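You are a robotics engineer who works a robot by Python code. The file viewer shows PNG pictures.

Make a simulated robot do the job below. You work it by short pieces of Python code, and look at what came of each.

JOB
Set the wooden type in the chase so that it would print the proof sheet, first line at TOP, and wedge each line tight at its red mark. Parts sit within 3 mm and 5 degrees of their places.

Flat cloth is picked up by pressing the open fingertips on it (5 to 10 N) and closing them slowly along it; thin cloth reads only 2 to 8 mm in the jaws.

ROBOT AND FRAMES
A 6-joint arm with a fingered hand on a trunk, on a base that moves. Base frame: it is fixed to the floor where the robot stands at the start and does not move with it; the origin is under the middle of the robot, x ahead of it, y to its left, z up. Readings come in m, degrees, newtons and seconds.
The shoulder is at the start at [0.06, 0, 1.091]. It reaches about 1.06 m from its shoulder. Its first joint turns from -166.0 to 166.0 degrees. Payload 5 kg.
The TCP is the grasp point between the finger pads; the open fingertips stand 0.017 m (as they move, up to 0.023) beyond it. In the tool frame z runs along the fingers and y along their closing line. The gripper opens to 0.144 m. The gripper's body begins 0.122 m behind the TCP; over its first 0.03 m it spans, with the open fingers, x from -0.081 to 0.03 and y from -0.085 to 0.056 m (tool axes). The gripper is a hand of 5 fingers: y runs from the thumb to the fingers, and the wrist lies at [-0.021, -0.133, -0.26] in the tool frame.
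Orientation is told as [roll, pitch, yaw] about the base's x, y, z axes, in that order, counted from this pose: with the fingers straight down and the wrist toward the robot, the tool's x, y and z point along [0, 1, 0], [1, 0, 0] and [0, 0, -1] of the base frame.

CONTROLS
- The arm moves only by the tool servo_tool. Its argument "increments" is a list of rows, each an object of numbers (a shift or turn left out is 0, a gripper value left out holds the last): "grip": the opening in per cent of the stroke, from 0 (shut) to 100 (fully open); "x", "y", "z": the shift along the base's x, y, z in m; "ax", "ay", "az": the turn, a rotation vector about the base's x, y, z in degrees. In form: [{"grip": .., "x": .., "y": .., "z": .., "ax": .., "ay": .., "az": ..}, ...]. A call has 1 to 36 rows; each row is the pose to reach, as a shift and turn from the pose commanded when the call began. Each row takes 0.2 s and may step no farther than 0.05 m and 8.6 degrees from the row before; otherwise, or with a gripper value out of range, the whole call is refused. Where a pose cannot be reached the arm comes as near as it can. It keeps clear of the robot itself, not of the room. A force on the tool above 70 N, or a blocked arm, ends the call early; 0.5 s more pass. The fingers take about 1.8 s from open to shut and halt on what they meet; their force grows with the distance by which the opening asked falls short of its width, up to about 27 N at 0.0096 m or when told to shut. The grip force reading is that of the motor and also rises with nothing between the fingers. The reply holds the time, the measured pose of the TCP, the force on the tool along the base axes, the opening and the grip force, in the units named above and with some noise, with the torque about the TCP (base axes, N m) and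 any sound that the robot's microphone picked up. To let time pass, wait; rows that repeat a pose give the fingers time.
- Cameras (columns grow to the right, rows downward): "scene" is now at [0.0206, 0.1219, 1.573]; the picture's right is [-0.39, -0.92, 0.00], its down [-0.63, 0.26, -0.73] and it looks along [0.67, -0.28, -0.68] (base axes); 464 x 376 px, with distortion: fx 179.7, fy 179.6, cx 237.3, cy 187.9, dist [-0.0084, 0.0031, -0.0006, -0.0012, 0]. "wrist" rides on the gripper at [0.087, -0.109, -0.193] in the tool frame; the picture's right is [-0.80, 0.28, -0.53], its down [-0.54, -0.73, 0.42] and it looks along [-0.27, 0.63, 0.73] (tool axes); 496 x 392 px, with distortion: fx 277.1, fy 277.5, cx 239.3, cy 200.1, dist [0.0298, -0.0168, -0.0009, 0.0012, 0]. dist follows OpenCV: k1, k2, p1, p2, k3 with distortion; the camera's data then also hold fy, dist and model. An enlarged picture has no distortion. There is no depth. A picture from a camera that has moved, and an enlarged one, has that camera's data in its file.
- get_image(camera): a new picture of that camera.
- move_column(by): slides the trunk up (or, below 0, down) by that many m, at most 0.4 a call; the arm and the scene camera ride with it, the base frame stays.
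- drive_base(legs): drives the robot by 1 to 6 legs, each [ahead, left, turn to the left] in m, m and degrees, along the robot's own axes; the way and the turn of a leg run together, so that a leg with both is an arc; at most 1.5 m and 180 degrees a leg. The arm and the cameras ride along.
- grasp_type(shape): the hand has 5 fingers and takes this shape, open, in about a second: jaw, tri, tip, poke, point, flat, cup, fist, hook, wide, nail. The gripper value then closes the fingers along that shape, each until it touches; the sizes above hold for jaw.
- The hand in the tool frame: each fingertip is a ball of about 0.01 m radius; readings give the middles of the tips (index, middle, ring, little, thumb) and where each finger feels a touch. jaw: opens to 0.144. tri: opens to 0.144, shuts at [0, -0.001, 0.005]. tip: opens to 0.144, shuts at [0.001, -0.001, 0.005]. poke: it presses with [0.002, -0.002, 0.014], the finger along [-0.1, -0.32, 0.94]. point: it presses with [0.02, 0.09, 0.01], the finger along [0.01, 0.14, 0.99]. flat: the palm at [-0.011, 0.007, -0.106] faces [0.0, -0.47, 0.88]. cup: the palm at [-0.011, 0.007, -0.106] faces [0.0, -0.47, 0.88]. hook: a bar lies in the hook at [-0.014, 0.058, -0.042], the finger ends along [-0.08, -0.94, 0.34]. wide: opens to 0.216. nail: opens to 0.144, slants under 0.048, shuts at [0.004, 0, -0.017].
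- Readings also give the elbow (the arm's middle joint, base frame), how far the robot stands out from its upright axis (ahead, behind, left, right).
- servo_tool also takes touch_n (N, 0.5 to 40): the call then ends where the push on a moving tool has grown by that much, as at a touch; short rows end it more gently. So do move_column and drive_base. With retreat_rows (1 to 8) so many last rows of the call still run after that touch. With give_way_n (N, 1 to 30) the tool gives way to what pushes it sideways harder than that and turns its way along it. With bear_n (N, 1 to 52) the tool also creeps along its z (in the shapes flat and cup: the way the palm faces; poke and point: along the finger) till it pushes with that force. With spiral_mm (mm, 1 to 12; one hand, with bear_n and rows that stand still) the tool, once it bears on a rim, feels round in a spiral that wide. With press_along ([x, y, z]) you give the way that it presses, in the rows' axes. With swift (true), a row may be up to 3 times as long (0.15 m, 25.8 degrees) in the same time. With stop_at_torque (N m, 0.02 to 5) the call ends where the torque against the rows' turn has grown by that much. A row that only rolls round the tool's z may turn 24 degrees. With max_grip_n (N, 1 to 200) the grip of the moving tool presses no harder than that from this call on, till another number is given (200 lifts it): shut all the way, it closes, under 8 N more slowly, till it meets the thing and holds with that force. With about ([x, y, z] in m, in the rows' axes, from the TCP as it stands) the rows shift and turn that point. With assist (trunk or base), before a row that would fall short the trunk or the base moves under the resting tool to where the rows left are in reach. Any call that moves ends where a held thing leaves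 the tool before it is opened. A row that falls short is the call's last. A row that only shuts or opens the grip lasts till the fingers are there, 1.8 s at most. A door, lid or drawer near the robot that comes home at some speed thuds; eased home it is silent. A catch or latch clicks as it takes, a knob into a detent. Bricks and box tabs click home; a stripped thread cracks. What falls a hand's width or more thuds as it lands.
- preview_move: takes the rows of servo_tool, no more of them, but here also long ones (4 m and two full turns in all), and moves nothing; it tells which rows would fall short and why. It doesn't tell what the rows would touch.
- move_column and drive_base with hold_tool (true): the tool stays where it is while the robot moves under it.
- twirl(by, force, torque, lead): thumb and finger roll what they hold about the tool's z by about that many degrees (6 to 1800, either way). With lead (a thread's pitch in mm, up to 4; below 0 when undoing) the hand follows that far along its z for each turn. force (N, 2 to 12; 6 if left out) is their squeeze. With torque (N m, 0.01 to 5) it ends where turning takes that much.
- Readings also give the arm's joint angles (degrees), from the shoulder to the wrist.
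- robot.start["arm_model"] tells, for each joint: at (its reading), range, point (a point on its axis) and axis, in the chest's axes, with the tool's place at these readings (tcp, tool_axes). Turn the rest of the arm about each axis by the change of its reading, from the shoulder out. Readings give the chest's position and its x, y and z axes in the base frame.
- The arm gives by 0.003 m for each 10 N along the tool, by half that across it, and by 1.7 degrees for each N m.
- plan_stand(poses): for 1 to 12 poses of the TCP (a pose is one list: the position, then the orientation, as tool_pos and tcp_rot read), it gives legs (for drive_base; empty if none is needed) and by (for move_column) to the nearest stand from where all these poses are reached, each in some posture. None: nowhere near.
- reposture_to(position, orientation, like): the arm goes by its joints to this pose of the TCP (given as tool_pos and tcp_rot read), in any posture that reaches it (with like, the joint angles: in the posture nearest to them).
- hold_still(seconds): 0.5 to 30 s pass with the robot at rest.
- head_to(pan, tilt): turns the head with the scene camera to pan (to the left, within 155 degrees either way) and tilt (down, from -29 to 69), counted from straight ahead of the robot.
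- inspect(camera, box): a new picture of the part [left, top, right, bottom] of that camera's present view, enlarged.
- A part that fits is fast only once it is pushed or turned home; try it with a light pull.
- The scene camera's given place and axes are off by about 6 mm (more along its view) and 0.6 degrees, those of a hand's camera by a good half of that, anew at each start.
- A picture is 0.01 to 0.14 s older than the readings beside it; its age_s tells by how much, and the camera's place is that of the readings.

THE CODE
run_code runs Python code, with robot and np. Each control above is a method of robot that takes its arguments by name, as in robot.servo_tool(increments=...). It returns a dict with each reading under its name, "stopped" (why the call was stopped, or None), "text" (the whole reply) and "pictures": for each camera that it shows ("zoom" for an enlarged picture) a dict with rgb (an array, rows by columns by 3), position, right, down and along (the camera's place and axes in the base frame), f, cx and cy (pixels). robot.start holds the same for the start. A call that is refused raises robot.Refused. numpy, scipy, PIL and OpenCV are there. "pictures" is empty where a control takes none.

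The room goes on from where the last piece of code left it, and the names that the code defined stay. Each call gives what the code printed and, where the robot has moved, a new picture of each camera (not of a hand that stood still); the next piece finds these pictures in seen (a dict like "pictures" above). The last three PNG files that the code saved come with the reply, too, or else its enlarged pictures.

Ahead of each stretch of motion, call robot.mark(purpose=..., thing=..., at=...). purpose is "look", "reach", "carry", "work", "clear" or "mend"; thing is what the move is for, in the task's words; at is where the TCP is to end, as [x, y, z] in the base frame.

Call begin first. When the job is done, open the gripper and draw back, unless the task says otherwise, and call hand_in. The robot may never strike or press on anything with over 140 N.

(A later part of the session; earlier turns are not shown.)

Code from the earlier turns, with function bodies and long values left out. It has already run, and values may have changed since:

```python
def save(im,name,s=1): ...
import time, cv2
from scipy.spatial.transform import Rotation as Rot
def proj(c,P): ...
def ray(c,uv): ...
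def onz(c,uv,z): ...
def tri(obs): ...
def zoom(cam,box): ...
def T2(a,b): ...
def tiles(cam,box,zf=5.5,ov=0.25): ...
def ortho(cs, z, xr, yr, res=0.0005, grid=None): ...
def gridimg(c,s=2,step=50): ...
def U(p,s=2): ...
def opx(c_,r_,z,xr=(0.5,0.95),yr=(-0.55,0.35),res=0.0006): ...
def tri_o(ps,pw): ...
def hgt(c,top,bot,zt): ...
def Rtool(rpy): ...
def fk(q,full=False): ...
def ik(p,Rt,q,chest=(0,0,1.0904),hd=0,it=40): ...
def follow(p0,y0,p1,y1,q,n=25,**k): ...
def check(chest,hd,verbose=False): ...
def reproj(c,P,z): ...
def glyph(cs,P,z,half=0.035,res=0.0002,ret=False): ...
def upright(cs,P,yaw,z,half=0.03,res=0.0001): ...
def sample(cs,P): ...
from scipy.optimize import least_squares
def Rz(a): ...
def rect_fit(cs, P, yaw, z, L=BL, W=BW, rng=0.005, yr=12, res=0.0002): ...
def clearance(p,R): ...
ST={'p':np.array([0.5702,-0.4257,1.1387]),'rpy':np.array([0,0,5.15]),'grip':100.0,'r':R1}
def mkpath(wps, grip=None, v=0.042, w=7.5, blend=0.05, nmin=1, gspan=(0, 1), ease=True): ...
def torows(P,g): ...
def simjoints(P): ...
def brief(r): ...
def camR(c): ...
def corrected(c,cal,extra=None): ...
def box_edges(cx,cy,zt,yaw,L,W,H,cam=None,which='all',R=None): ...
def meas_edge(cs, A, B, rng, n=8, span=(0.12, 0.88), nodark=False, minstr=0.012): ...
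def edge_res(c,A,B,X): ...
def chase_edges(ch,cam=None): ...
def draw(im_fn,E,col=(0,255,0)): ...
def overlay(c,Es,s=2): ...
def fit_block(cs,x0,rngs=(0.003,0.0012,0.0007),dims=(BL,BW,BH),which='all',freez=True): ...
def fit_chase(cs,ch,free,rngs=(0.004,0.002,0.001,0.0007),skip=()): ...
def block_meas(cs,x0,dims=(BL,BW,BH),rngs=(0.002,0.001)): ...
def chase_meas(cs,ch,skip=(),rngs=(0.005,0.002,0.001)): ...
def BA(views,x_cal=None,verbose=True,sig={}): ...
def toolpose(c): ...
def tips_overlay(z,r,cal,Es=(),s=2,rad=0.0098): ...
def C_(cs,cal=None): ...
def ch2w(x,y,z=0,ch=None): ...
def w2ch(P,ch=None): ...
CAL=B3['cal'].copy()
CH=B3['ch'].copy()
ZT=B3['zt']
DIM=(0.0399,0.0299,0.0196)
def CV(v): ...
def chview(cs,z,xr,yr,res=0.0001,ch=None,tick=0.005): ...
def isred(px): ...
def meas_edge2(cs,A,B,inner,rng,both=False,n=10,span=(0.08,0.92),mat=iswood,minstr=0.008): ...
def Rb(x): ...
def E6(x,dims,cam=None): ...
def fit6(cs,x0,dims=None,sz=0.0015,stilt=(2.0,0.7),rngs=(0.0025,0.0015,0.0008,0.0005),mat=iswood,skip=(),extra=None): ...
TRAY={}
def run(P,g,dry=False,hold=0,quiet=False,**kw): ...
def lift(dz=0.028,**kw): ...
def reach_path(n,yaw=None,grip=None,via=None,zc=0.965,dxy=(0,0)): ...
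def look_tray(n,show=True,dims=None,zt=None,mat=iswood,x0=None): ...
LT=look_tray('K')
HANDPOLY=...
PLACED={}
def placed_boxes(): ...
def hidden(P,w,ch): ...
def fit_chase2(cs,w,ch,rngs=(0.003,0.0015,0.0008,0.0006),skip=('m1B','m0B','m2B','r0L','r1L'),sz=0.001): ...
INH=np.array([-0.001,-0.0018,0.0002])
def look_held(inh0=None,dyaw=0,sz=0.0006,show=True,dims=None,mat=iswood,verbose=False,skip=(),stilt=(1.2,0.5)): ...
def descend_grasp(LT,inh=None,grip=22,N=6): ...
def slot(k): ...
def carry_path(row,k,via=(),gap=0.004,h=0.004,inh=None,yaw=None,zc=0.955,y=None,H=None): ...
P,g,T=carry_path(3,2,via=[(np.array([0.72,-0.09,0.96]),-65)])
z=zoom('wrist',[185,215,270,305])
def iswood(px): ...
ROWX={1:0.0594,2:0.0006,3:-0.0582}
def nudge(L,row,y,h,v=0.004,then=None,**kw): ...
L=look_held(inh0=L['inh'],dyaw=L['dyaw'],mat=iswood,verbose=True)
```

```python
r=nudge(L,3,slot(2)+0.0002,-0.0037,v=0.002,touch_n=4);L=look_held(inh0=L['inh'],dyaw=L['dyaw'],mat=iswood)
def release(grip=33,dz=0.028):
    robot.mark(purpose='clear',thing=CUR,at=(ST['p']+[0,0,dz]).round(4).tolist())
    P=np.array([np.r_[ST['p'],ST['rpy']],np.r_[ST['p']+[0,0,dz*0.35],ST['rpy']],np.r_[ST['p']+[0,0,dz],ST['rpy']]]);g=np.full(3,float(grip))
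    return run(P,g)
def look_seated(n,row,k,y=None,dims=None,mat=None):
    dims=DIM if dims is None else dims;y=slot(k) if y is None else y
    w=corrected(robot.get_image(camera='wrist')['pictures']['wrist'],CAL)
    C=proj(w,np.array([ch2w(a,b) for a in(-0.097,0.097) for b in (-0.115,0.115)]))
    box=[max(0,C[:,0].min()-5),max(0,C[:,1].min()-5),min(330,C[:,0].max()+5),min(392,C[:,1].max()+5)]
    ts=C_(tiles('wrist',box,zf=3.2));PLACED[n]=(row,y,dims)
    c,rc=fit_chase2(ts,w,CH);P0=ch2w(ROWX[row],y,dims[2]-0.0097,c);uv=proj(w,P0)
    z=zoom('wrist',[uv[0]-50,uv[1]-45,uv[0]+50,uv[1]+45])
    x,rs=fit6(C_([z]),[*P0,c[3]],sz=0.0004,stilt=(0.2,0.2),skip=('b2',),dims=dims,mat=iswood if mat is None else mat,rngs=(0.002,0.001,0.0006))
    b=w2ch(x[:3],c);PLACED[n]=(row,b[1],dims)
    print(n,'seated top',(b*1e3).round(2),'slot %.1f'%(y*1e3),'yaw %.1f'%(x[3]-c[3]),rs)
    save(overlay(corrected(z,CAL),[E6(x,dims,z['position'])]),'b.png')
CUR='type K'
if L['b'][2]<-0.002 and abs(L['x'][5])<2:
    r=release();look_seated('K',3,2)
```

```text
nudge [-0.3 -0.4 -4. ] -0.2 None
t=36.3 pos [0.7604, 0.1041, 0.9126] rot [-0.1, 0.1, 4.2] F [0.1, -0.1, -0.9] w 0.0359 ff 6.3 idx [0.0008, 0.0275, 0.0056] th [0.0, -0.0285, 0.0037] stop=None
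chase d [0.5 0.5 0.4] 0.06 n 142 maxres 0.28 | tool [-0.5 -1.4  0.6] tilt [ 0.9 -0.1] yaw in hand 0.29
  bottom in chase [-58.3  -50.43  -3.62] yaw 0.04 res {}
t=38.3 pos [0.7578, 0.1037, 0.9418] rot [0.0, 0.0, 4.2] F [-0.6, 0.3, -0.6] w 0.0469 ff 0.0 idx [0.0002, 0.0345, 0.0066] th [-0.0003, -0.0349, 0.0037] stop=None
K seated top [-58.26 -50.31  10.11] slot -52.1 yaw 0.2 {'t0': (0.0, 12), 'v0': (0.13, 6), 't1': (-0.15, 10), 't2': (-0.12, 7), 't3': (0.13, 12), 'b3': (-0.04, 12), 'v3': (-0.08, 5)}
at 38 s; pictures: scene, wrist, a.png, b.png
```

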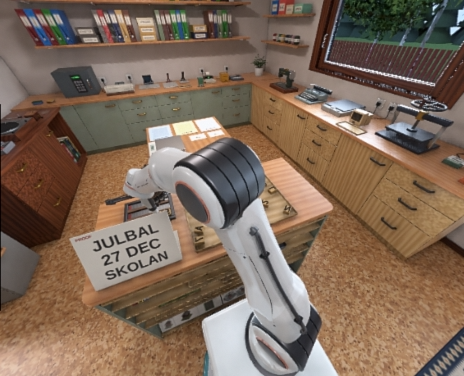

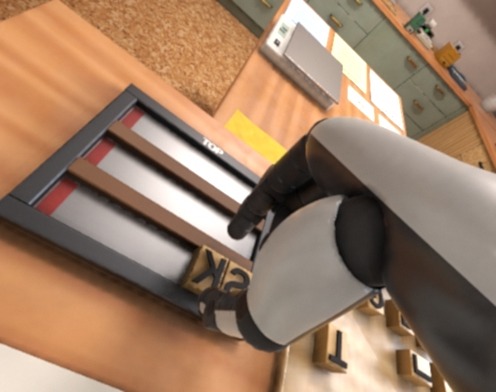

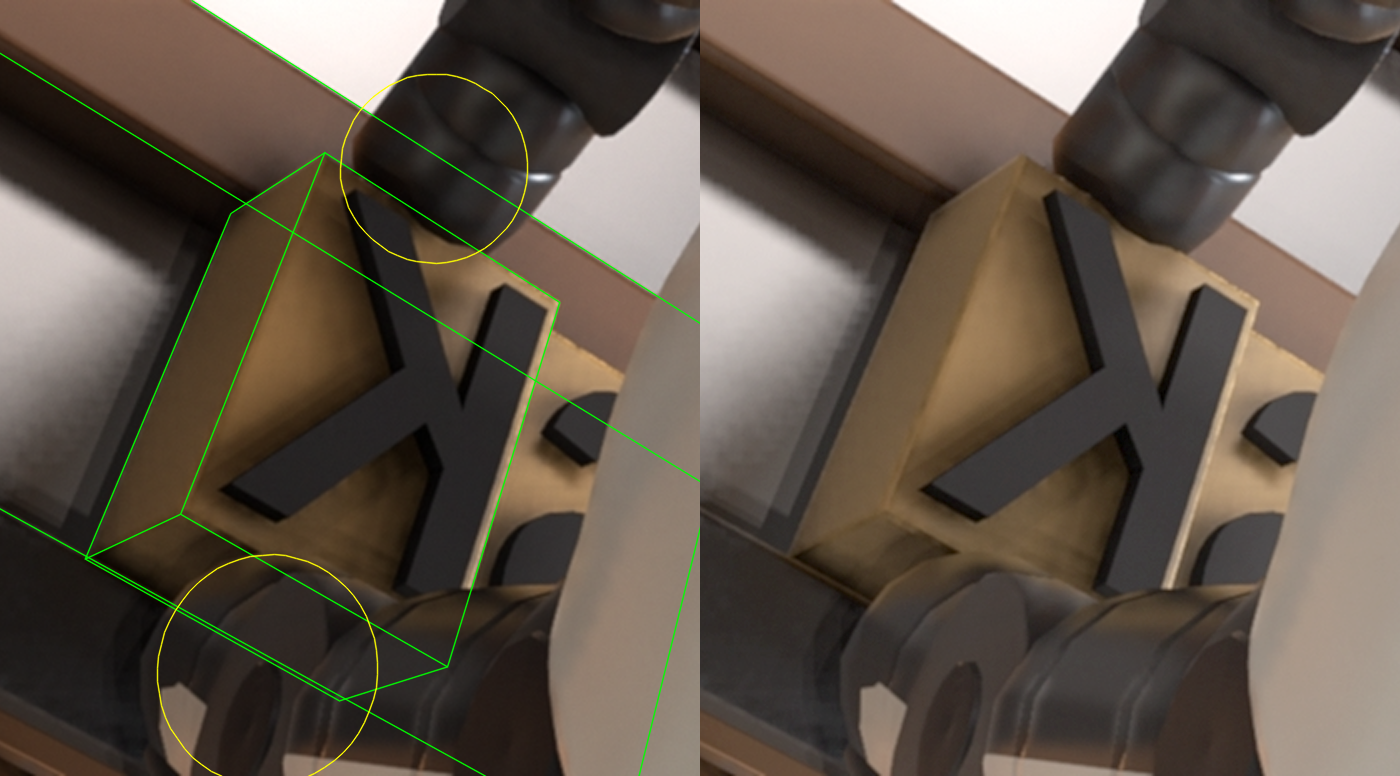

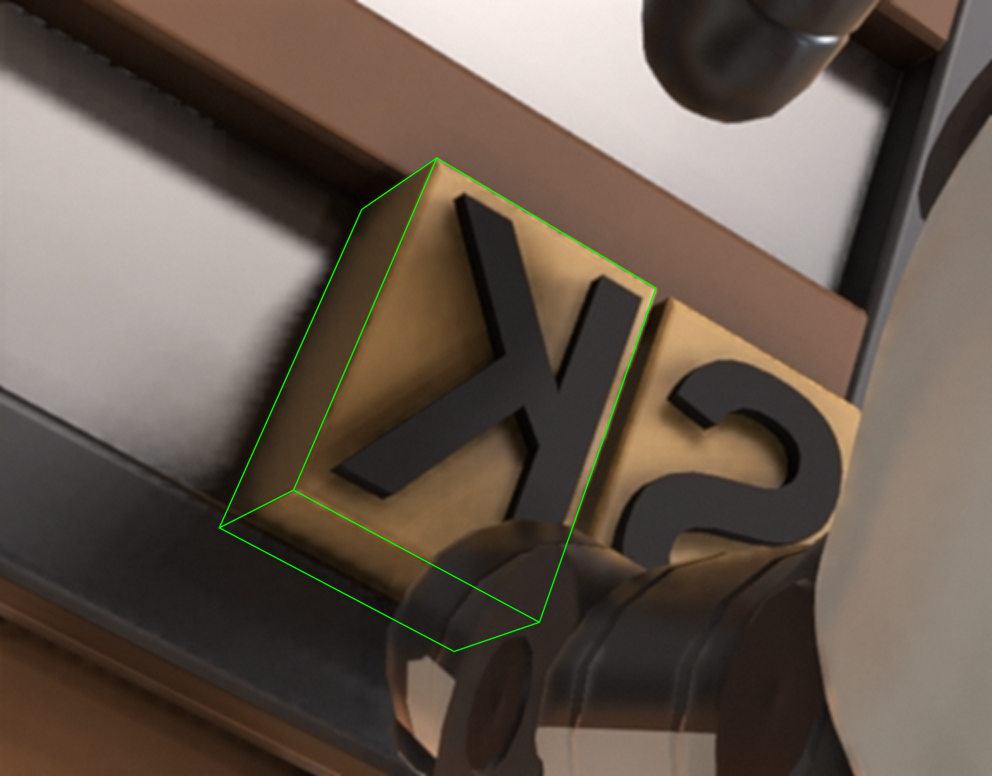

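```python
def safe_run(P,g,**kw):
    qs,em=simjoints(P);cl=min(clearance(k[:3],Rtool(k[3:])) for k in P)
    t=robot.preview_move(increments=torows(P[:36],g[:36]))['text']
    ms=np.abs(np.diff(qs,axis=0)).max()
    print('rows',len(P),'clear %.3f'%cl,'ik %.4f'%em,'maxstep %.0f'%ms,'end',qs[-1].round(0))
    assert cl>0.015 and 'every row' in t,t
    return run(P,g,**kw)
def fetch(n,via=None,yaw=None,grip=None,inh=None):
    global CUR,LT
    CUR='type '+('blank' if n=='_' else n[0])
    robot.mark(purpose='reach',thing=CUR,at=[round(TRAY[n][0],4),round(TRAY[n][1],4),0.909])
    P,g=reach_path(n,yaw=yaw,grip=grip,via=via);safe_run(P,g);LT=look_tray(n)
    return LT
def good(LT,n): return np.linalg.norm(LT['x'][:2]-TRAY[n][:2])<0.005 and abs(LT['dy'])<3
def prev_y(row,k):
    ys=[y for rw,y,d in PLACED.values() if rw==row]
    return max(slot(k),max(ys)+0.03) if ys else slot(k)
def bring(row,k,via=(),**kw):
    global L
    assert ST['r']['grip_width']>0.033 and ST['r']['finger_force']>3
    P,g,T=carry_path(row,k,via=via,y=prev_y(row,k),gap=0.0035,**kw)
    robot.mark(purpose='carry',thing=CUR,at=(T-[0,0,0.008]).round(4).tolist())
    safe_run(P,g);L=look_held(mat=iswood,inh0=kw.get('inh'));return L
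def set_in(n,row,k,depth=0.0037,h1=0.0018):
    global L
    y=prev_y(row,k)+0.0012
    assert abs(L['b'][0]-ROWX[row])<0.004 and abs(L['yaw'])<4 and abs(L['x'][4])<5
    for it in range(3):
        ex=abs(L['b'][0]-ROWX[row])
        if ex<0.0006 and abs(L['yaw'])<1.0 and L['b'][2]<0.0035 and L['b'][1]<y+0.0025: break
        nudge(L,row,y,h1 if it==0 else max(0.001,L['b'][2]-0.0007),quiet=True);L=look_held(inh0=L['inh'],dyaw=L['dyaw'],mat=iswood)
    y1=L['b'][1];slide=min(0,slot(k)-0.001-y1)
    d=np.array([ROWX[row],y1,0.0])-L['b'];d[2]=-min(0.001,max(0,L['b'][2]-0.0005));T=ST['p']+Rz(CH[3])@d;yw=ST['rpy'][2]-L['yaw']
    T2=T+[0,0,-depth-L['b'][2]-d[2]];T3=T2+Rz(CH[3])@np.array([0,slide,0])
    Ps=[np.r_[T,0,0,yw],np.r_[(T+T2)/2,0,0,yw],np.r_[T2,0,0,yw],np.r_[(T2+T3)/2,0,0,yw],np.r_[T3,0,0,yw]]
    r=run(np.array(Ps),np.full(5,ST['grip']),touch_n=5)
    L=look_held(inh0=L['inh'],dyaw=L['dyaw'],mat=iswood,stilt=(2,1.0))
    ok=L['b'][2]<-depth+0.0017 and abs(L['x'][5])<2 and abs(L['b'][0]-ROWX[row])<0.0012
    print('engaged',ok);return ok
LT=fetch('O');assert good(LT,'O')
r=descend_grasp(LT)
L=bring(3,3,via=[(np.array([0.755,-0.02,0.955]),-25)])
if set_in('O',3,3): release();look_seated('O',3,3)
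```

```text
rows 12 clear 0.038 ik 0.0000 maxstep 6 end [-12.  18.   0. 110. -64.  64.  91.]
t=41.0 pos [0.7338, -0.1672, 0.9351] rot [0.1, 0.0, -62.4] F [0.1, -0.3, 0.1] w 0.0469 ff 0.0 idx [0.0002, 0.0345, 0.0066] th [-0.0003, -0.0349, 0.0037] stop=None
O seen [  0.7343  -0.165    0.9077 -62.8228] d(mm) [ 0.5  1.5 -0.7] in tool [ 0.0008 -0.002   0.0291] dyaw -0.47 camTCP-cmd [ 0.6 -0.7  2.8] {'t0': (0.13, 12), 'v0': (-0.06, 6), 't1': (0.09, 10), 't2': (0.05, 7), 'b2': (0.04, 11), 'v2': (-0.26, 1), 't3': (0.03, 12), 'b3': (-0.01, 12), 'v3': (-0.15, 6)}
down at [ 0.7355 -0.1654  0.9051] F [-0.8, 0.2, -0.4]
t=43.6 pos [0.7358, -0.166, 0.9058] rot [0.0, 0.0, -62.9] F [-0.5, -0.7, 0.1] w 0.0357 ff 5.7 idx [0.0002, 0.0273, 0.0058] th [0.0004, -0.0295, 0.0035] stop=None
touch [[-0.0002, 0.0191, 0.0065], None, None, None, [-0.0006, -0.0205, 0.0038]]
rows 13 clear 0.028 ik 0.0000 maxstep 6 end [-30.  25.   0. 101. -51.  31.  57.]
t=46.8 pos [0.7569, 0.1369, 0.9223] rot [0.2, -0.1, 4.6] F [-0.5, 0.3, 0.4] w 0.0345 ff 6.1 idx [0.0002, 0.0273, 0.0058] th [0.0004, -0.0295, 0.0035] stop=None
chase d [-1.1  0.3  0.5] -0.02 n 123 maxres 0.25 | tool [-1.6 -0.8 -0.1] tilt [ 0.1 -0.1] yaw in hand 0.08
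  bottom in chase [-56.34 -18.71   5.68] yaw 0.16 res {'b2': (-0.54, 1), 'v3': (-0.5, 6)}
nudge [-1.9 -0.4 -3.9] -0.2 None
chase d [-1.   0.3  0.1] -0.01 n 123 maxres 0.22 | tool [-1.7 -1.2 -0.7] tilt [ 1.1 -0.1] yaw in hand 0.70
  bottom in chase [-59.51 -18.61   2.29] yaw 0.72 res {'b2': (-0.42, 2)}
nudge [ 1.3 -0.5 -0.7] -0.7 None
chase d [-1.3  0.5  0.2] 0.02 n 123 maxres 0.22 | tool [-1.3 -1.7 -1.4] tilt [ 0.5 -0.1] yaw in hand 0.38
  bottom in chase [-58.47 -18.09   2.68] yaw -0.43 res {'t3': (0.45, 12)}
t=49.5 pos [0.7576, 0.1332, 0.9115] rot [0.1, -0.1, 4.2] F [0.0, 2.0, 5.2] w 0.0346 ff 6.0 idx [-0.001, 0.0262, 0.0069] th [0.0004, -0.0295, 0.0035] stop=None
chase d [-0.8 -0.2  0.5] -0.06 n 124 maxres 0.21 | tool [-1.  -2.3 -2.2] tilt [ 1.2 -0.7] yaw in hand 0.60
  bottom in chase [-58.57 -21.08  -2.02] yaw 0.38 res {'t2': (0.44, 4)}
engaged True
t=52.2 pos [0.759, 0.1321, 0.9383] rot [0.1, 0.0, 4.2] F [-1.1, 0.0, -0.2] w 0.0468 ff 0.2 idx [-0.0003, 0.0345, 0.0059] th [0.0003, -0.0353, 0.0048] stop=None
O seated top [-58.25 -20.72  10.13] slot -22.0 yaw -0.4 {'t0': (0.01, 12), 'v0': (0.14, 6), 't1': (-0.12, 9), 't2': (-0.08, 7), 't3': (0.31, 12), 'b3': (-0.04, 12), 'v3': (-0.04, 5)}
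at 52 s; pictures: scene, wrist, a.png, b.png
```

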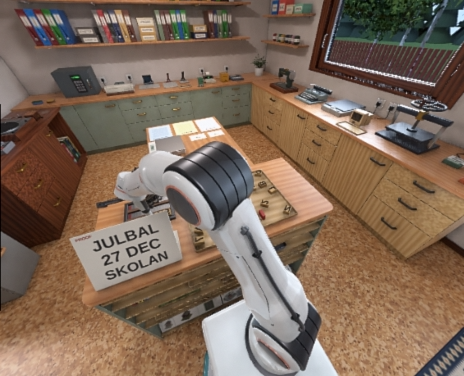

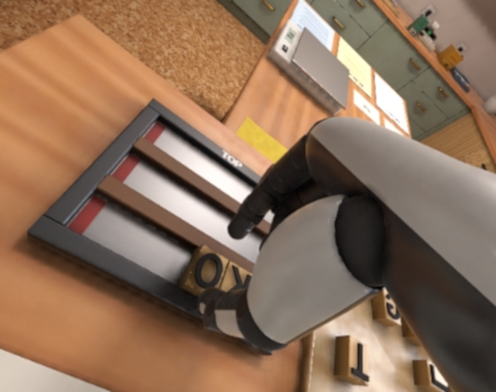

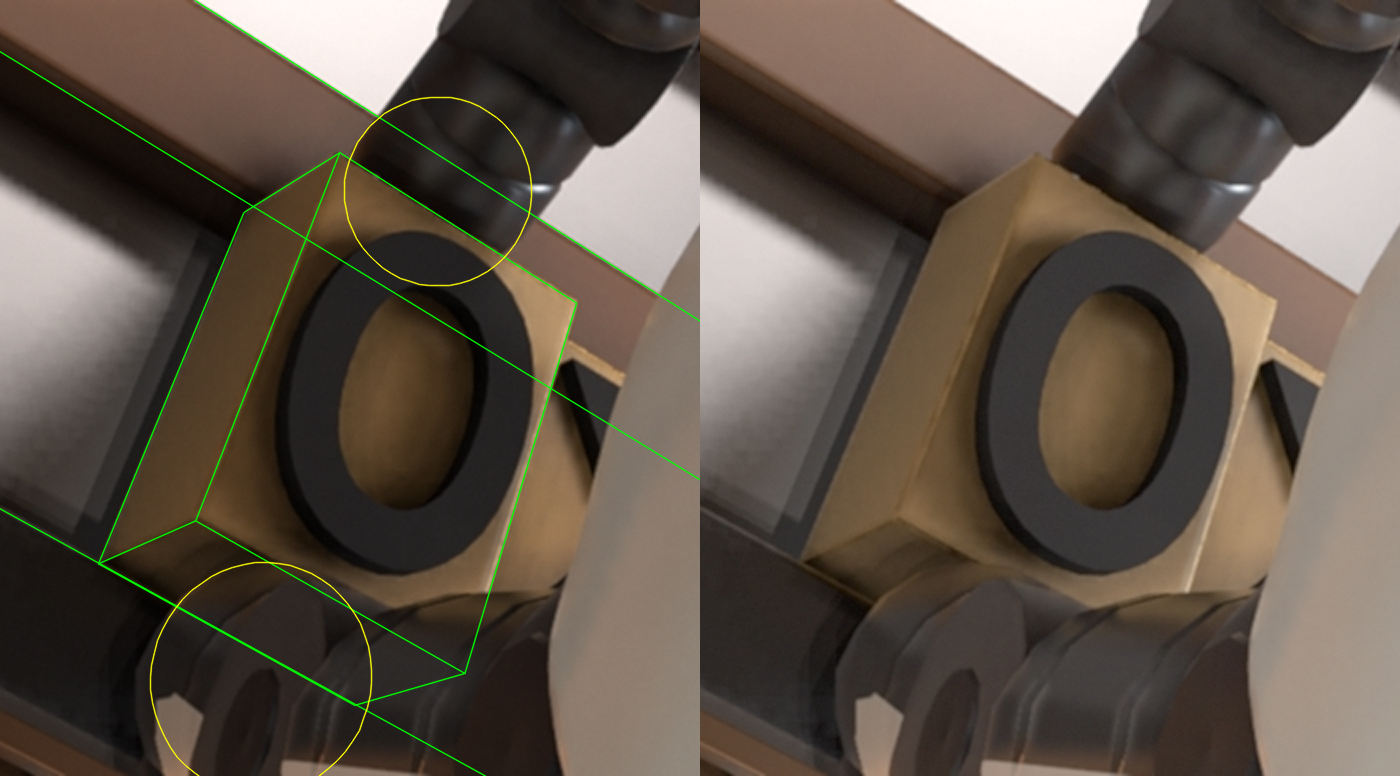

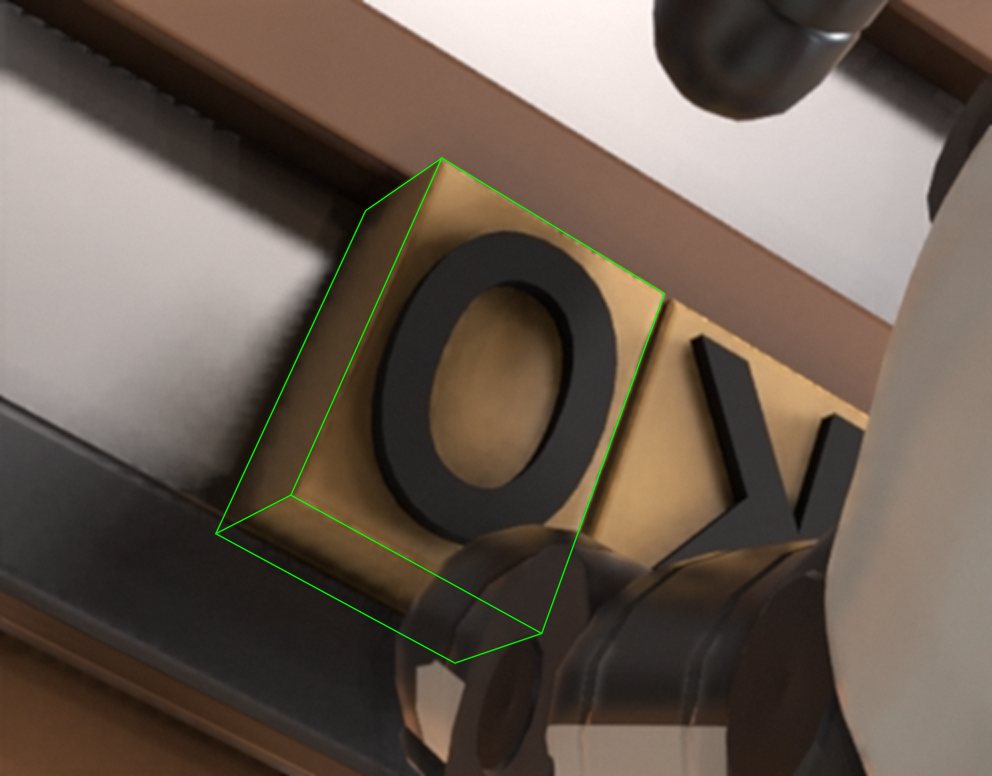

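```python
z=zoom('wrist',[180,165,310,345]);c=corrected(z,CAL);pt,Rt=toolpose(z)
ims=[]
for x0 in (0.0,0.011):
    ys=np.arange(-0.08,0.09,0.0002);zs_=np.arange(-0.06,0.025,0.0002);Zg,Yg=np.meshgrid(zs_,ys,indexing='ij')
    Q=pt+np.stack([np.full_like(Yg,x0),Yg,Zg],-1)@Rt.T
    im=(255*(sample([c],Q)/255.)**0.6).astype(np.uint8).copy()
    for y in np.arange(-0.08,0.09,0.01): cv2.putText(im,'|%d'%round(y*1e3),(int((y+0.08)/0.0002),12),0,0.4,(0,255,255),1)
    for zz in np.arange(-0.05,0.025,0.01): cv2.putText(im,'_%d'%round(zz*1e3),(0,int((zz+0.06)/0.0002)),0,0.4,(0,255,255),1)
    ims.append(im)
save(np.vstack(ims),'a.png');print(ST['r']['fingertips'])
s=robot.get_image(camera='scene')['pictures']['scene'];uv=proj(s,pt)
save(gridimg(zoom('scene',[uv[0]-35,uv[1]-35,uv[0]+35,uv[1]+25])),'b.png')
```

```text
[[-0.0003, 0.0345, 0.0059], [-0.0117, -0.0056, -0.0677], [-0.0355, -0.0108, -0.0788], [-0.0515, -0.0117, -0.0877], [0.0003, -0.0353, 0.0048]]
at 52 s; pictures: a.png, b.png
```

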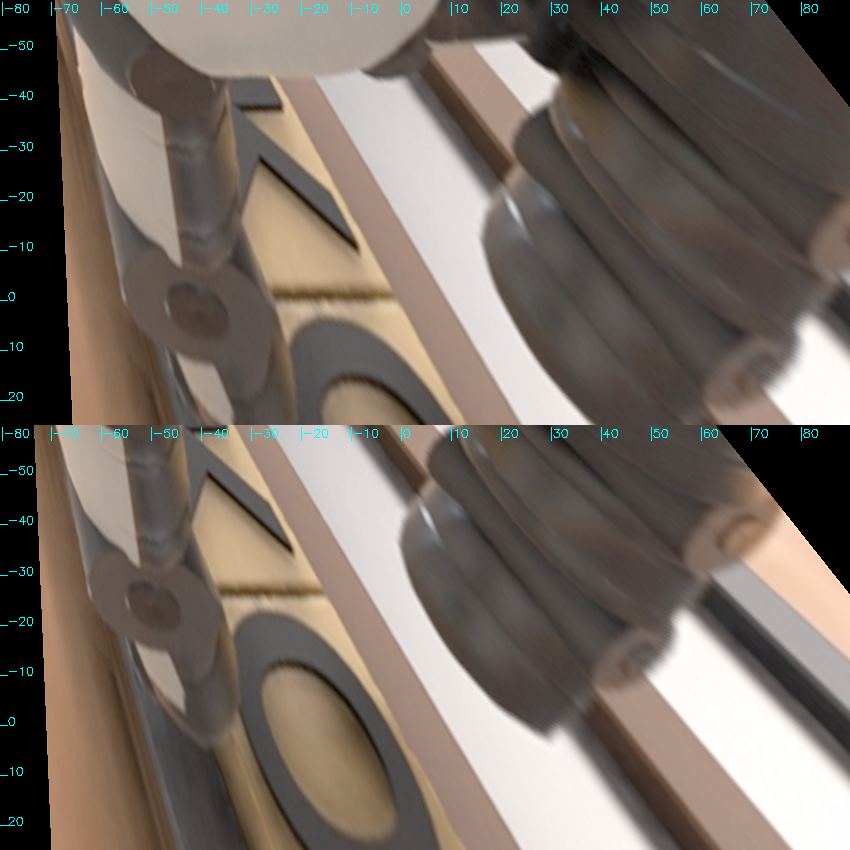

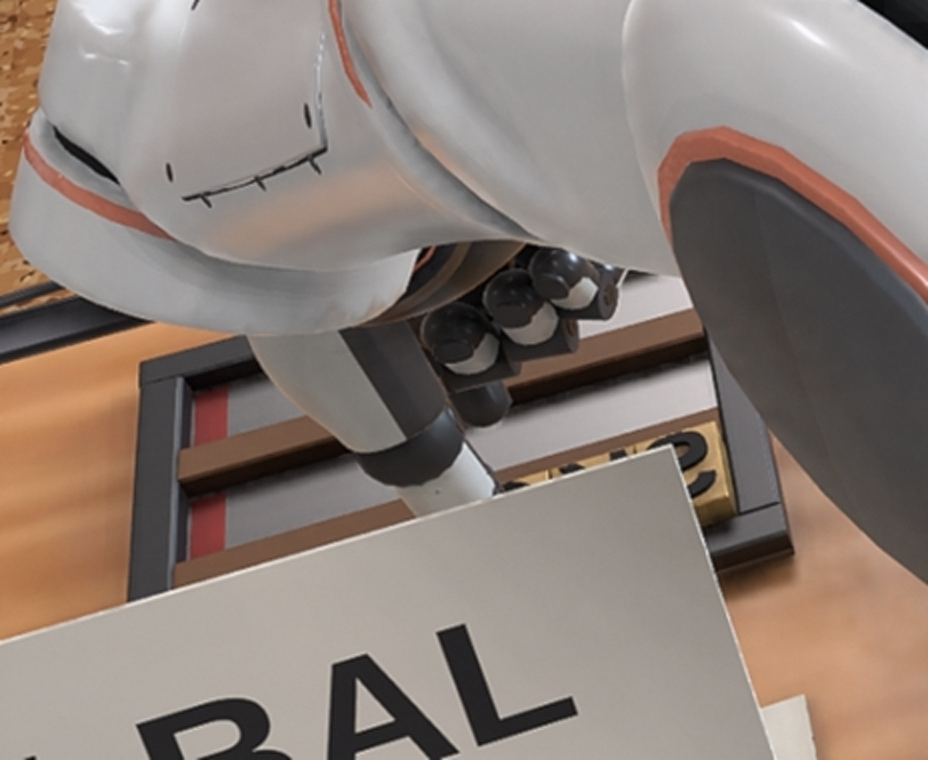

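```python
zf=ZT-0.0196
ims=[]
for v in ['W0','W1']:
    ims.append(np.hstack([ortho(CV(v),zf+0.008,(0.86,0.92),(-0.04,0.02),0.00015,0.01),ortho(CV(v),zf+0.008,(0.51,0.57),(-0.30,-0.24),0.00015,0.01),ortho(CV(v),zf+0.008,(0.51,0.57) if v=='W0' else (0.54,0.60),(-0.07,-0.01) if v=='W0' else (-0.54,-0.48),0.00015,0.01),ortho(CV(v if v=='W1' else 'W3'),zf+0.008,(0.90,0.96) if v=='W1' else (0.86,0.92),(-0.51,-0.45) if v=='W1' else (-0.04,0.02),0.00015,0.01)][:4])[:400,:1600] if False else None)
def o4(v,xr,yr): return ortho(CV(v),zf+0.008,xr,yr,0.00015,0.01)[:399,:399]
save(np.vstack([np.hstack([o4('W0',(0.86,0.92),(-0.04,0.02)),o4('W1',(0.86,0.92),(-0.04,0.02)),o4('W3',(0.86,0.92),(-0.04,0.02)),o4('W1',(0.89,0.95),(-0.50,-0.44))]),np.hstack([o4('W0',(0.51,0.57),(-0.07,-0.01)),o4('W0',(0.52,0.58),(-0.33,-0.27)),o4('W1',(0.52,0.58),(-0.33,-0.27)),o4('W1',(0.545,0.605),(-0.54,-0.48))])]),'a.png')
WD=(0.039,0.0142,0.024)
WED={}
for i,(x,y) in enumerate([(0.592,-0.200),(0.598,-0.275),(0.604,-0.350)]):
    for v in ['W0','W1']:
        xx,rs=fit6(CV(v),[x,y,0.918,4.3],dims=WD,sz=0.0001,stilt=(0.05,0.05),mat=isred,skip=('b0','b1','b2','b3'),rngs=(0.002,0.001,0.0006));print(i,v,xx[:4],rs)
    WED[i]=xx[:4]
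```

```text
0 W0 [ 0.5927 -0.2004  0.918   4.5625] {'t0': (-0.01, 12), 't1': (0.06, 12), 't2': (-0.29, 12), 'v2': (-0.04, 6), 't3': (0.01, 12), 'v3': (0.4, 3)}
0 W1 [ 0.5919 -0.1994  0.918   4.3892] {'t0': (0.01, 12), 't1': (-0.46, 12), 'v1': (-0.04, 6), 't2': (-0.3, 1), 'v2': (0.07, 6), 't3': (-0.04, 7)}
1 W0 [ 0.5989 -0.2755  0.918   4.7677] {'t0': (-0.05, 12), 'v0': (0.19, 6), 't1': (0.1, 12), 't2': (-0.39, 12), 'v2': (-0.18, 6), 't3': (0.03, 11), 'v3': (0.27, 5)}
1 W1 [ 0.5982 -0.2744  0.918   3.7196] {'t0': (-0.01, 12), 't1': (-0.48, 8), 'v1': (-0.07, 6), 't2': (-0.45, 12), 'v2': (-0.45, 6), 't3': (-0.02, 12), 'v3': (0.12, 6)}
2 W0 [ 0.6051 -0.3506  0.918   4.462 ] {'t0': (-0.05, 12), 'v0': (-0.02, 6), 't1': (0.07, 12), 't2': (-0.42, 11), 'v2': (-0.39, 6), 't3': (-0.01, 11), 'v3': (-0.82, 6)}
2 W1 [ 0.6043 -0.3497  0.918   4.7981] {'t0': (-0.01, 12), 't1': (-0.1, 12), 't2': (-0.38, 12), 'v2': (-0.07, 6), 't3': (-0.09, 12), 'v3': (0.15, 6)}
at 52 s; pictures: a.png
```

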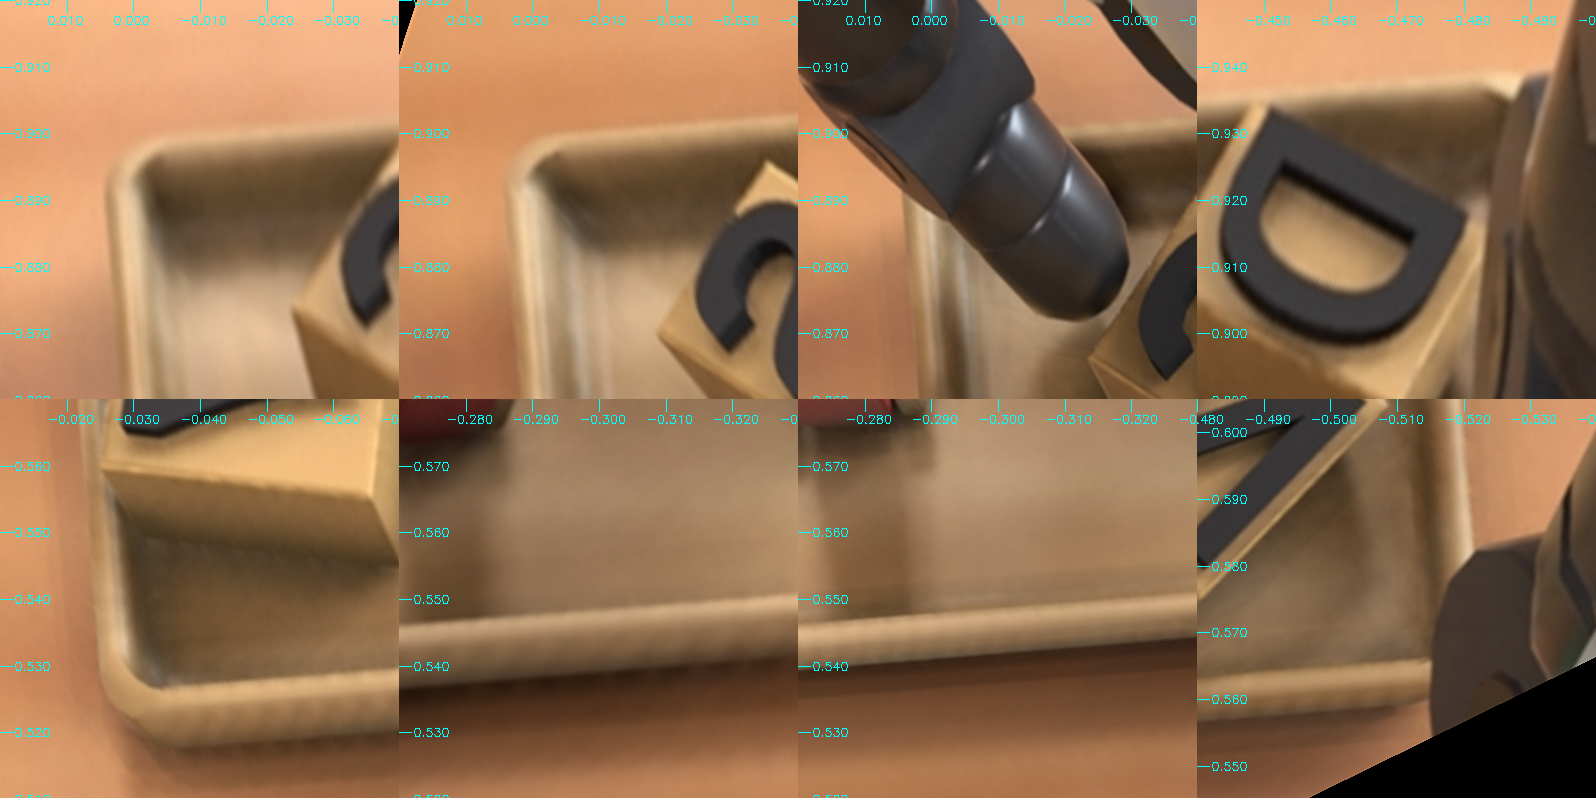

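```python
GONE={'S','K','O'}
def obstacles(excl):
    O=[]
    for n,(x,y,yw) in TRAY.items():
        if n in GONE or n==excl: continue
        O.append((n,np.array([x,y,ZT-0.01]),Rz(yw),np.array([0.02,0.015,0.01])));O.append((n,np.array([x,y,ZT]),Rz(yw),np.array([0.0165,0.0125,0.0025])))
    for i,w in WED.items():
        if 'w%d'%i not in GONE and 'w%d'%i!=excl: O.append(('w%d'%i,np.array([w[0],w[1],0.903]),Rz(w[3]),np.array([0.0195,0.0071,0.015])))
    Cn=np.array([[0.8965,0.002],[0.934,-0.490],[0.5635,-0.519],[0.525,-0.027]])
    for i in range(4):
        a,b=Cn[i],Cn[(i+1)%4];d=b-a;O.append(('rim',np.r_[(a+b)/2,zf],Rz(np.degrees(np.arctan2(d[1],d[0]))),np.array([np.linalg.norm(d)/2,0.002,0.0075])))
    return O
def finger_balls(half):
    ci=np.array([0,half,0.0071]);ct=np.array([0,-half-0.001,0.0055]);Bs=[]
    for s in np.linspace(0,1,5): Bs.append(('i',ci+s*np.array([0,.0135,-.016]),0.0087));Bs.append(('i',ci+np.array([0,.0135,-.016])+s*np.array([0,.021,-.025]),0.0105));Bs.append(('t',ct+s*np.array([0,-.014,-.03]),0.0098+0.003*s))
    return Bs
def room(n,yaw=None,half=0.0345,top=0.0005,dy=0,pos=None,zt=None):
    x,y,yw=TRAY[n] if pos is None else pos;R=Rtool([0,0,yw if yaw is None else yaw]);p=np.array([x,y,ZT if zt is None else zt])-R@np.array([0,-0.0005+dy,top]);out={}
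    for f,c,rad in finger_balls(half):
        for m,o,Ro,h in obstacles(n):
            d=np.linalg.norm(np.maximum(np.abs(Ro.T@(p+R@c-o))-h,0))-rad
            if d<0.008: out[f,m]=min(out.get((f,m),1),d)
    return {k:round(v*1e3,1) for k,v in out.items()}
for n in ['L2','A1','A2','N','U','L1','B','L3','2','7','_','D','E','C']: print(n,room(n),'| closed',room(n,half=0.028))
print('J',room('J',yaw=-82.5,half=0.029),room('J',yaw=97.5,half=0.029))
def look_tray(n,show=True,dims=None,zt=None,mat=None,x0=None,skip=()):
    dims=DIM if dims is None else dims;zt=ZT if zt is None else zt;mat=iswood if mat is None else mat
    x0=np.array([TRAY[n][0],TRAY[n][1],zt,TRAY[n][2]]) if x0 is None else np.array(x0)
    w=robot.get_image(camera='wrist')['pictures']['wrist'];uv=proj(corrected(w,CAL),x0[:3]-[0,0,0.008])
    z=zoom('wrist',[uv[0]-45,uv[1]-42,uv[0]+45,uv[1]+42]);pt,Rt=toolpose(z)
    x1=x0.copy();x1[2]+=0.6*(pt[2]-ST['p'][2])
    x,rs=fit6(C_([z]),x1,sz=0.001,stilt=(0.15,0.15),rngs=(0.004,0.0025,0.0015,0.0008,0.0005),dims=dims,mat=mat,skip=skip)
    ty=np.degrees(np.arctan2(Rt[1,1],Rt[0,1]));dy=(x[3]-ty+45)%90-45
    print(n,'d(mm)',((x[:3]-x0[:3])*1e3).round(1),'in tool',(Rt.T@(x[:3]-pt)*1e3).round(1),'dyaw %.2f'%dy,'camTCP-cmd',((pt-ST['p'])*1e3).round(1),rs)
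    if show: save(tips_overlay(z,ST['r'],CAL,[E6(x,dims,z['position'])]),'c.png',0.6)
    return dict(x=x,pt=pt,Rt=Rt,dy=dy,z=z,zt=zt)
INH=np.array([-0.001,-0.0015,0.0012])
def descend_grasp(LT,inh=None,grip=22,N=6,close=True):
    inh=INH if inh is None else inh
    d=LT['x'][:3]-(LT['pt']+LT['Rt']@inh);T=ST['p']+d;yw=ST['rpy'][2]+LT['dy']
    T[2]=0.5*T[2]+0.5*(LT['zt']+inh[2]+0.0002)
    P,g=mkpath([(T+[0,0,0.014],yw),(T,yw)],v=0.011,blend=0.004);r=run(P,g,quiet=True)
    print('down at',T,'F',r['contact_force'])
    if not close: return r
    assert r['contact_force'][2]<3.5
    P,g=mkpath([(ST['p'],ST['rpy'])],grip=grip);r=run(P,g,hold=1,max_grip_n=N);print('touch',r.get('touch'))
    return r
def look_held(inh0=None,dyaw=0,sz=0.001,show=True,dims=None,mat=None,verbose=False,skip=(),stilt=(1.2,0.5),yprior=True,zbox=(185,215,270,305)):
    inh0=INH if inh0 is None else inh0;mat=iswood if mat is None else mat
    w=corrected(robot.get_image(camera='wrist')['pictures']['wrist'],CAL)
    C=proj(w,np.array([ch2w(a,b) for a in(-0.097,0.097) for b in (-0.115,0.115)]))
    box=[max(0,C[:,0].min()-5),max(0,C[:,1].min()-5),min(400,C[:,0].max()+5),min(392,C[:,1].max()+5)]
    ts=tiles('wrist',box,zf=3.2);z=zoom('wrist',zbox);pt,Rt=toolpose(z)
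    c,rc=fit_chase2(C_(ts),w,CH)
    ty=np.degrees(np.arctan2(Rt[1,1],Rt[0,1]));ty=(ty-CH[3]+45)%90-45+CH[3]
    dims=DIM if dims is None else dims;ft=ST['r']['fingertips'];ym=(ft[0][1]+ft[4][1])/2-0.00065
    ex=(lambda y:[((Rt.T@(y[:3]-pt))[1]-ym)/0.0004]) if yprior else None
    x,rs=fit6(C_([z]),[*(pt+Rt@np.array(inh0)),ty+dyaw],sz=sz,dims=dims,mat=mat,skip=skip,stilt=stilt,extra=ex)
    b=w2ch(x[:3]-Rb(x)@[0,0,dims[2]],c)
    print('chase d',((c-CH)[:3]*1e3).round(1),'%.2f'%(c-CH)[3],'n',sum(v[1] for v in rc.values()),'maxres',max(abs(v[0]) for v in rc.values()),'| tool',(Rt.T@(x[:3]-pt)*1e3).round(1),'ym %.1f'%(ym*1e3),'tilt',x[4:].round(1),'yaw in hand %.2f'%(x[3]-ty))
    print('  bottom in chase',(b*1e3).round(2),'yaw %.2f'%(x[3]-c[3]),'edges',sum(v[1] for v in rs.values()),{k:v for k,v in rs.items() if verbose or abs(v[0])>0.3})
    if verbose: print(rc)
    if show:
        a=tips_overlay(z,ST['r'],CAL,[E6(x,dims,z['position']),chase_edges(c)]);save(np.hstack([a[:,120:820],(255*(gridimg(z)[:,120:820]/255.)**0.75)]),'a.png',0.75)
    return dict(c=c,x=x,b=b,yaw=x[3]-c[3],pt=pt,Rt=Rt,z=z,ts=ts,inh=Rt.T@(x[:3]-pt),dyaw=x[3]-ty,w=w)
```

```text
L2 {('i', 'w1'): np.float64(7.7)} | closed {('i', 'w1'): np.float64(7.7)}
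A1 {('i', 'rim'): np.float64(-1.3)} | closed {('i', 'rim'): np.float64(3.4)}
A2 {('i', 'B'): np.float64(-1.4)} | closed {('i', 'B'): np.float64(2.4)}
N {('i', 'rim'): np.float64(1.0), ('t', 'rim'): np.float64(3.1)} | closed {('i', 'rim'): np.float64(5.3), ('t', 'rim'): np.float64(6.8)}
U {('t', 'T'): np.float64(5.3)} | closed {}
L1 {('i', 'J'): np.float64(-2.4)} | closed {('i', 'J'): np.float64(1.9)}
B {('t', 'A2'): np.float64(0.8)} | closed {('t', 'A2'): np.float64(5.9)}
L3 {('t', 'rim'): np.float64(-2.7)} | closed {('t', 'rim'): np.float64(-2.4)}
2 {} | closed {}
7 {('i', 'rim'): np.float64(-0.7)} | closed {('i', 'rim'): np.float64(-3.2)}
_ {} | closed {}
D {('i', 'rim'): np.float64(2.1), ('t', 'rim'): np.float64(-1.3)} | closed {('i', 'rim'): np.float64(5.3), ('t', 'rim'): np.float64(2.5)}
E {('i', 'J'): np.float64(-4.8)} | closed {('i', 'J'): np.float64(-0.7)}
C {} | closed {}
J {('t', 'L1'): np.float64(1.5)} {('i', 'L1'): np.float64(-1.8)}
at 52 s; pictures: none, as the robot has not moved
```

```python
def whole(n,row,k,via_in=None,via_out=(),inh=None,grip=None,depth=0.0037):
    global LT,L
    LT=fetch(n,via=via_in,grip=grip);assert good(LT,n)
    descend_grasp(LT,inh=inh);GONE.add(n)
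    L=bring(row,k,via=via_out,inh=inh)
    if set_in(n,row,k,depth=depth): release();look_seated(n,row,k)
def V(x,y,yaw,z=0.958): return (np.array([x,y,z]),yaw)
whole('L2',3,4,via_in=[V(0.745,-0.05,-45)],via_out=[V(0.745,-0.05,-45)])
```

```text
rows 21 clear 0.029 ik 0.0000 maxstep 6 end [ -0.  25.   0. 100. -56. 102. 114.]
t=56.8 pos [0.6536, -0.2665, 0.9339] rot [-0.1, -0.1, -131.2] F [-0.2, -0.7, 1.0] w 0.0471 ff 0.0 idx [-0.0003, 0.0345, 0.0059] th [0.0003, -0.0353, 0.0048] stop=None
L2 d(mm) [ 1.8  0.4 -0.4] in tool [ 0.3 -2.2 26.5] dyaw -0.01 camTCP-cmd [ 0.1 -1.1  0.4] {'t0': (0.05, 12), 'v0': (0.13, 6), 't1': (-0.05, 10), 't2': (-0.07, 6), 'b2': (0.09, 9), 't3': (0.48, 12), 'b3': (0.02, 12), 'v3': (-0.0, 6)}
down at [ 0.6541 -0.266   0.9092] F [-0.1, -0.2, 0.3]
t=59.3 pos [0.6535, -0.267, 0.9101] rot [-0.1, 0.0, -131.2] F [0.3, -0.8, -1.4] w 0.0371 ff 5.8 idx [0.0005, 0.0284, 0.0063] th [0.0004, -0.0283, 0.0034] stop=None
touch [[-0.0003, 0.0212, 0.0055], None, None, None, [-0.0001, -0.0191, 0.0037]]
rows 22 clear 0.022 ik 0.0000 maxstep 7 end [-33.  28.   0.  98. -51.  34.  57.]
t=64.2 pos [0.7534, 0.1642, 0.9229] rot [-0.2, 0.1, 4.6] F [0.4, -0.4, -0.4] w 0.0359 ff 5.8 idx [0.0006, 0.0277, 0.0059] th [0.0004, -0.0283, 0.0034] stop=None
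chase d [-1.1 -0.5  1.1] -0.04 n 105 maxres 0.27 | tool [ 0.2 -0.9  1.7] ym -0.9 tilt [0.6 0.1] yaw in hand 0.44
  bottom in chase [-57.82  11.24   4.56] yaw 0.66 edges 62 {'t3': (0.31, 12), 'v3': (0.33, 5)}
nudge [-0.4 -0.8 -2.8] -0.7 None
chase d [-0.6 -0.7 -0.5] -0.05 n 91 maxres 0.16 | tool [ 0.2 -1.   2. ] ym -0.6 tilt [0.9 0.1] yaw in hand -2.53
  bottom in chase [-58.84  12.5    2.95] yaw -3.13 edges 64 {'t2': (0.39, 4)}
nudge [ 0.6 -2.  -0.7] 3.1 None
chase d [-0.1  0.4  0.6] -0.10 n 104 maxres 0.24 | tool [ 0.3 -1.2  1.8] ym -1.2 tilt [0.8 0.1] yaw in hand -2.47
  bottom in chase [-58.33   8.94   1.97] yaw 0.04 edges 65 {'t2': (0.45, 4)}
t=66.9 pos [0.7541, 0.1617, 0.912] rot [-0.1, 0.2, 6.8] F [-0.8, 0.6, -0.8] w 0.0366 ff 5.9 idx [-0.0007, 0.0286, 0.0047] th [0.0, -0.0293, 0.0039] stop=None
chase d [-0.9  0.4  0.4] 0.00 n 101 maxres 0.21 | tool [-0.4 -1.1  1.8] ym -1.0 tilt [1.4 0.3] yaw in hand -0.86
  bottom in chase [-58.32   8.73  -4.86] yaw 1.59 edges 65 {'b2': (0.36, 3)}
engaged True
t=68.8 pos [0.753, 0.1612, 0.9399] rot [-0.1, 0.2, 6.8] F [-0.3, -0.3, -0.2] w 0.0487 ff 0.0 idx [-0.0006, 0.0343, 0.0059] th [0.0, -0.0347, 0.0039] stop=None
L2 seated top [-57.93   8.08   9.95] slot 8.1 yaw 0.8 {'t0': (0.01, 12), 'v0': (0.1, 6), 't1': (-0.01, 10), 't2': (0.43, 7), 't3': (0.43, 12), 'b3': (-0.01, 12), 'v3': (-0.05, 5)}
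at 69 s; pictures: scene, wrist, c.png, a.png, b.png
```

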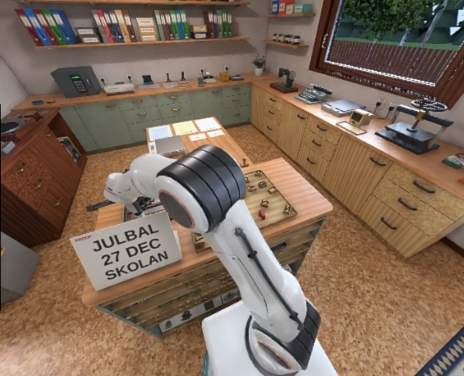

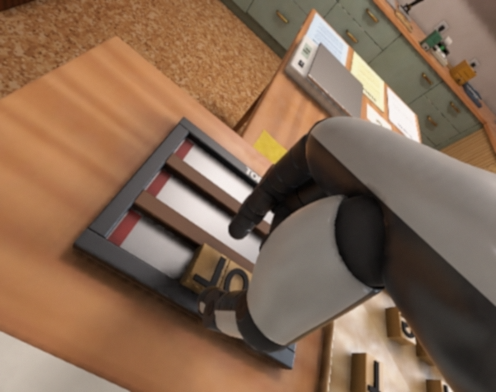

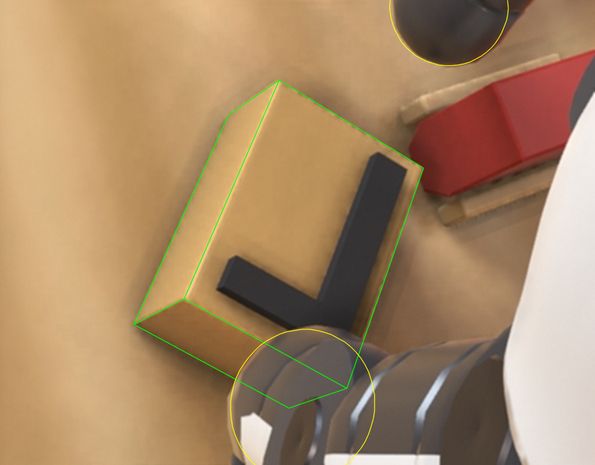

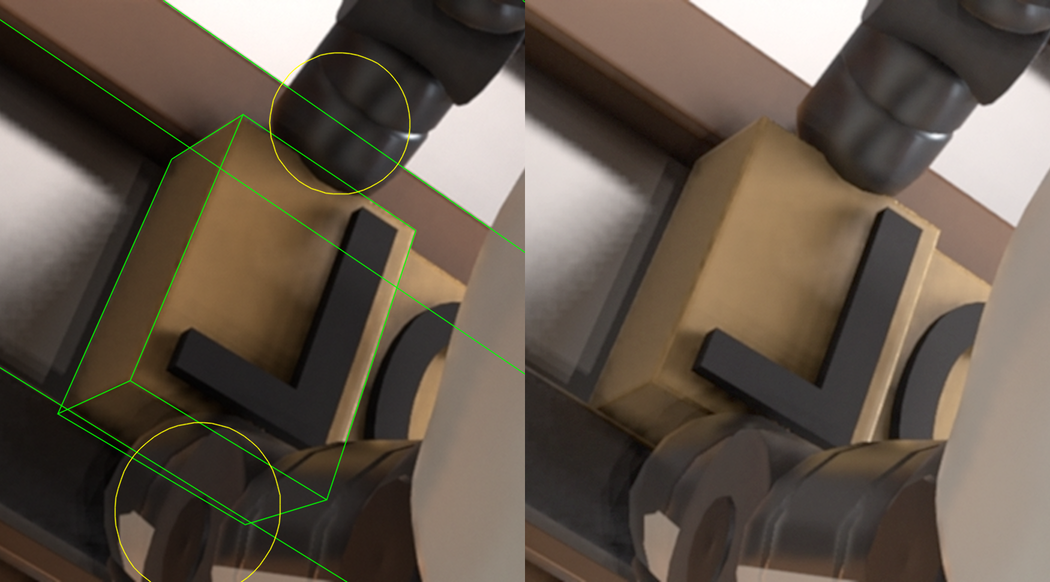

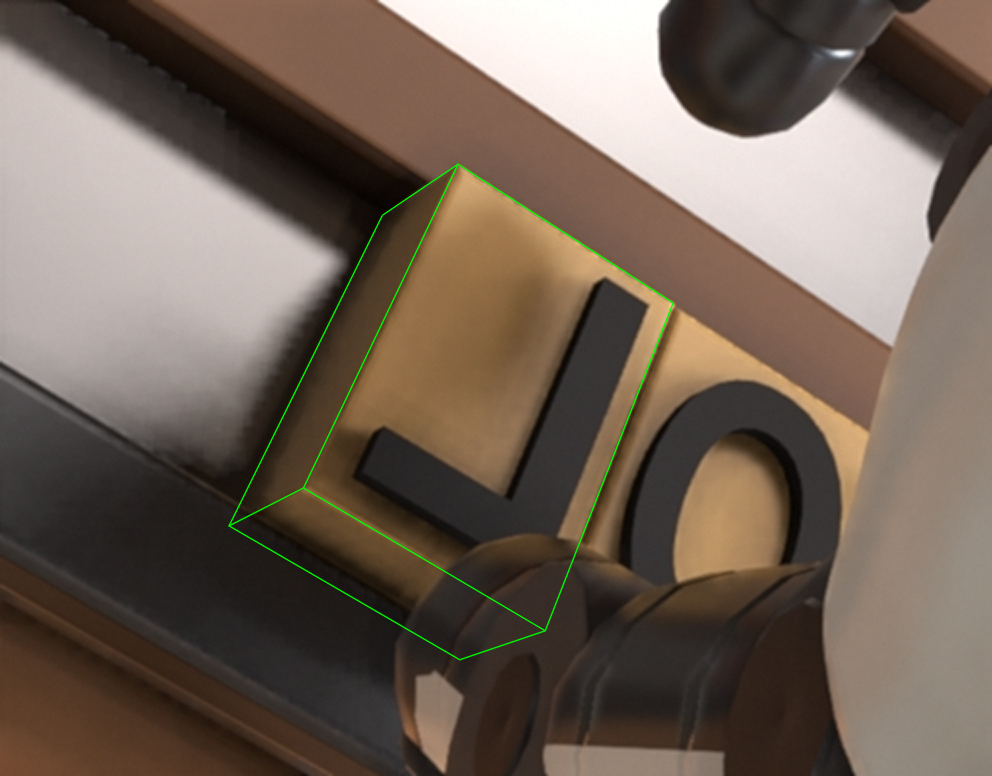

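```python
def torows(P,g):
    Rc=Rtool(ST['rpy']);rows=[];last=ST['grip']
    for k,gi in zip(P,g):
        d=k[:3]-ST['p'];rv=Rot.from_matrix(Rtool(k[3:])@Rc.T).as_rotvec(degrees=True)
        row=dict(x=float(d[0]),y=float(d[1]),z=float(d[2]),ax=float(rv[0]),ay=float(rv[1]),az=float(rv[2]))
        if abs(gi-last)>1e-6: row['grip']=float(np.clip(gi,0,100));last=gi
        rows.append(row)
    return rows
print(room('A1',top=0.0025))
P,g=reach_path('A1',via=[V(0.75,-0.01,35),V(0.68,-0.06,62)]);run(P,g,dry=True)
print([round(clearance(k[:3],Rtool(k[3:])),3) for k in P], clearance(np.array([0.6204,-0.0581,0.91]),Rtool([0,0,68.6])))
```

```text
{('i', 'rim'): np.float64(0.3)}
rows 12 clear 0.014 ikerr 0.0000 maxstep [ 6.  4.  0.  5. 24.  7. 33.] end [   3.    6.    0.  126.   38.   52. -117.] min j6 20.0
every row is in reach
[np.float64(0.043), np.float64(0.045), np.float64(0.039), np.float64(0.036), np.float64(0.066), np.float64(0.084), np.float64(0.085), np.float64(0.078), np.float64(0.056), np.float64(0.018), np.float64(0.014), np.float64(0.014)] 0.013979388232447139
at 69 s; pictures: scene, wrist
```

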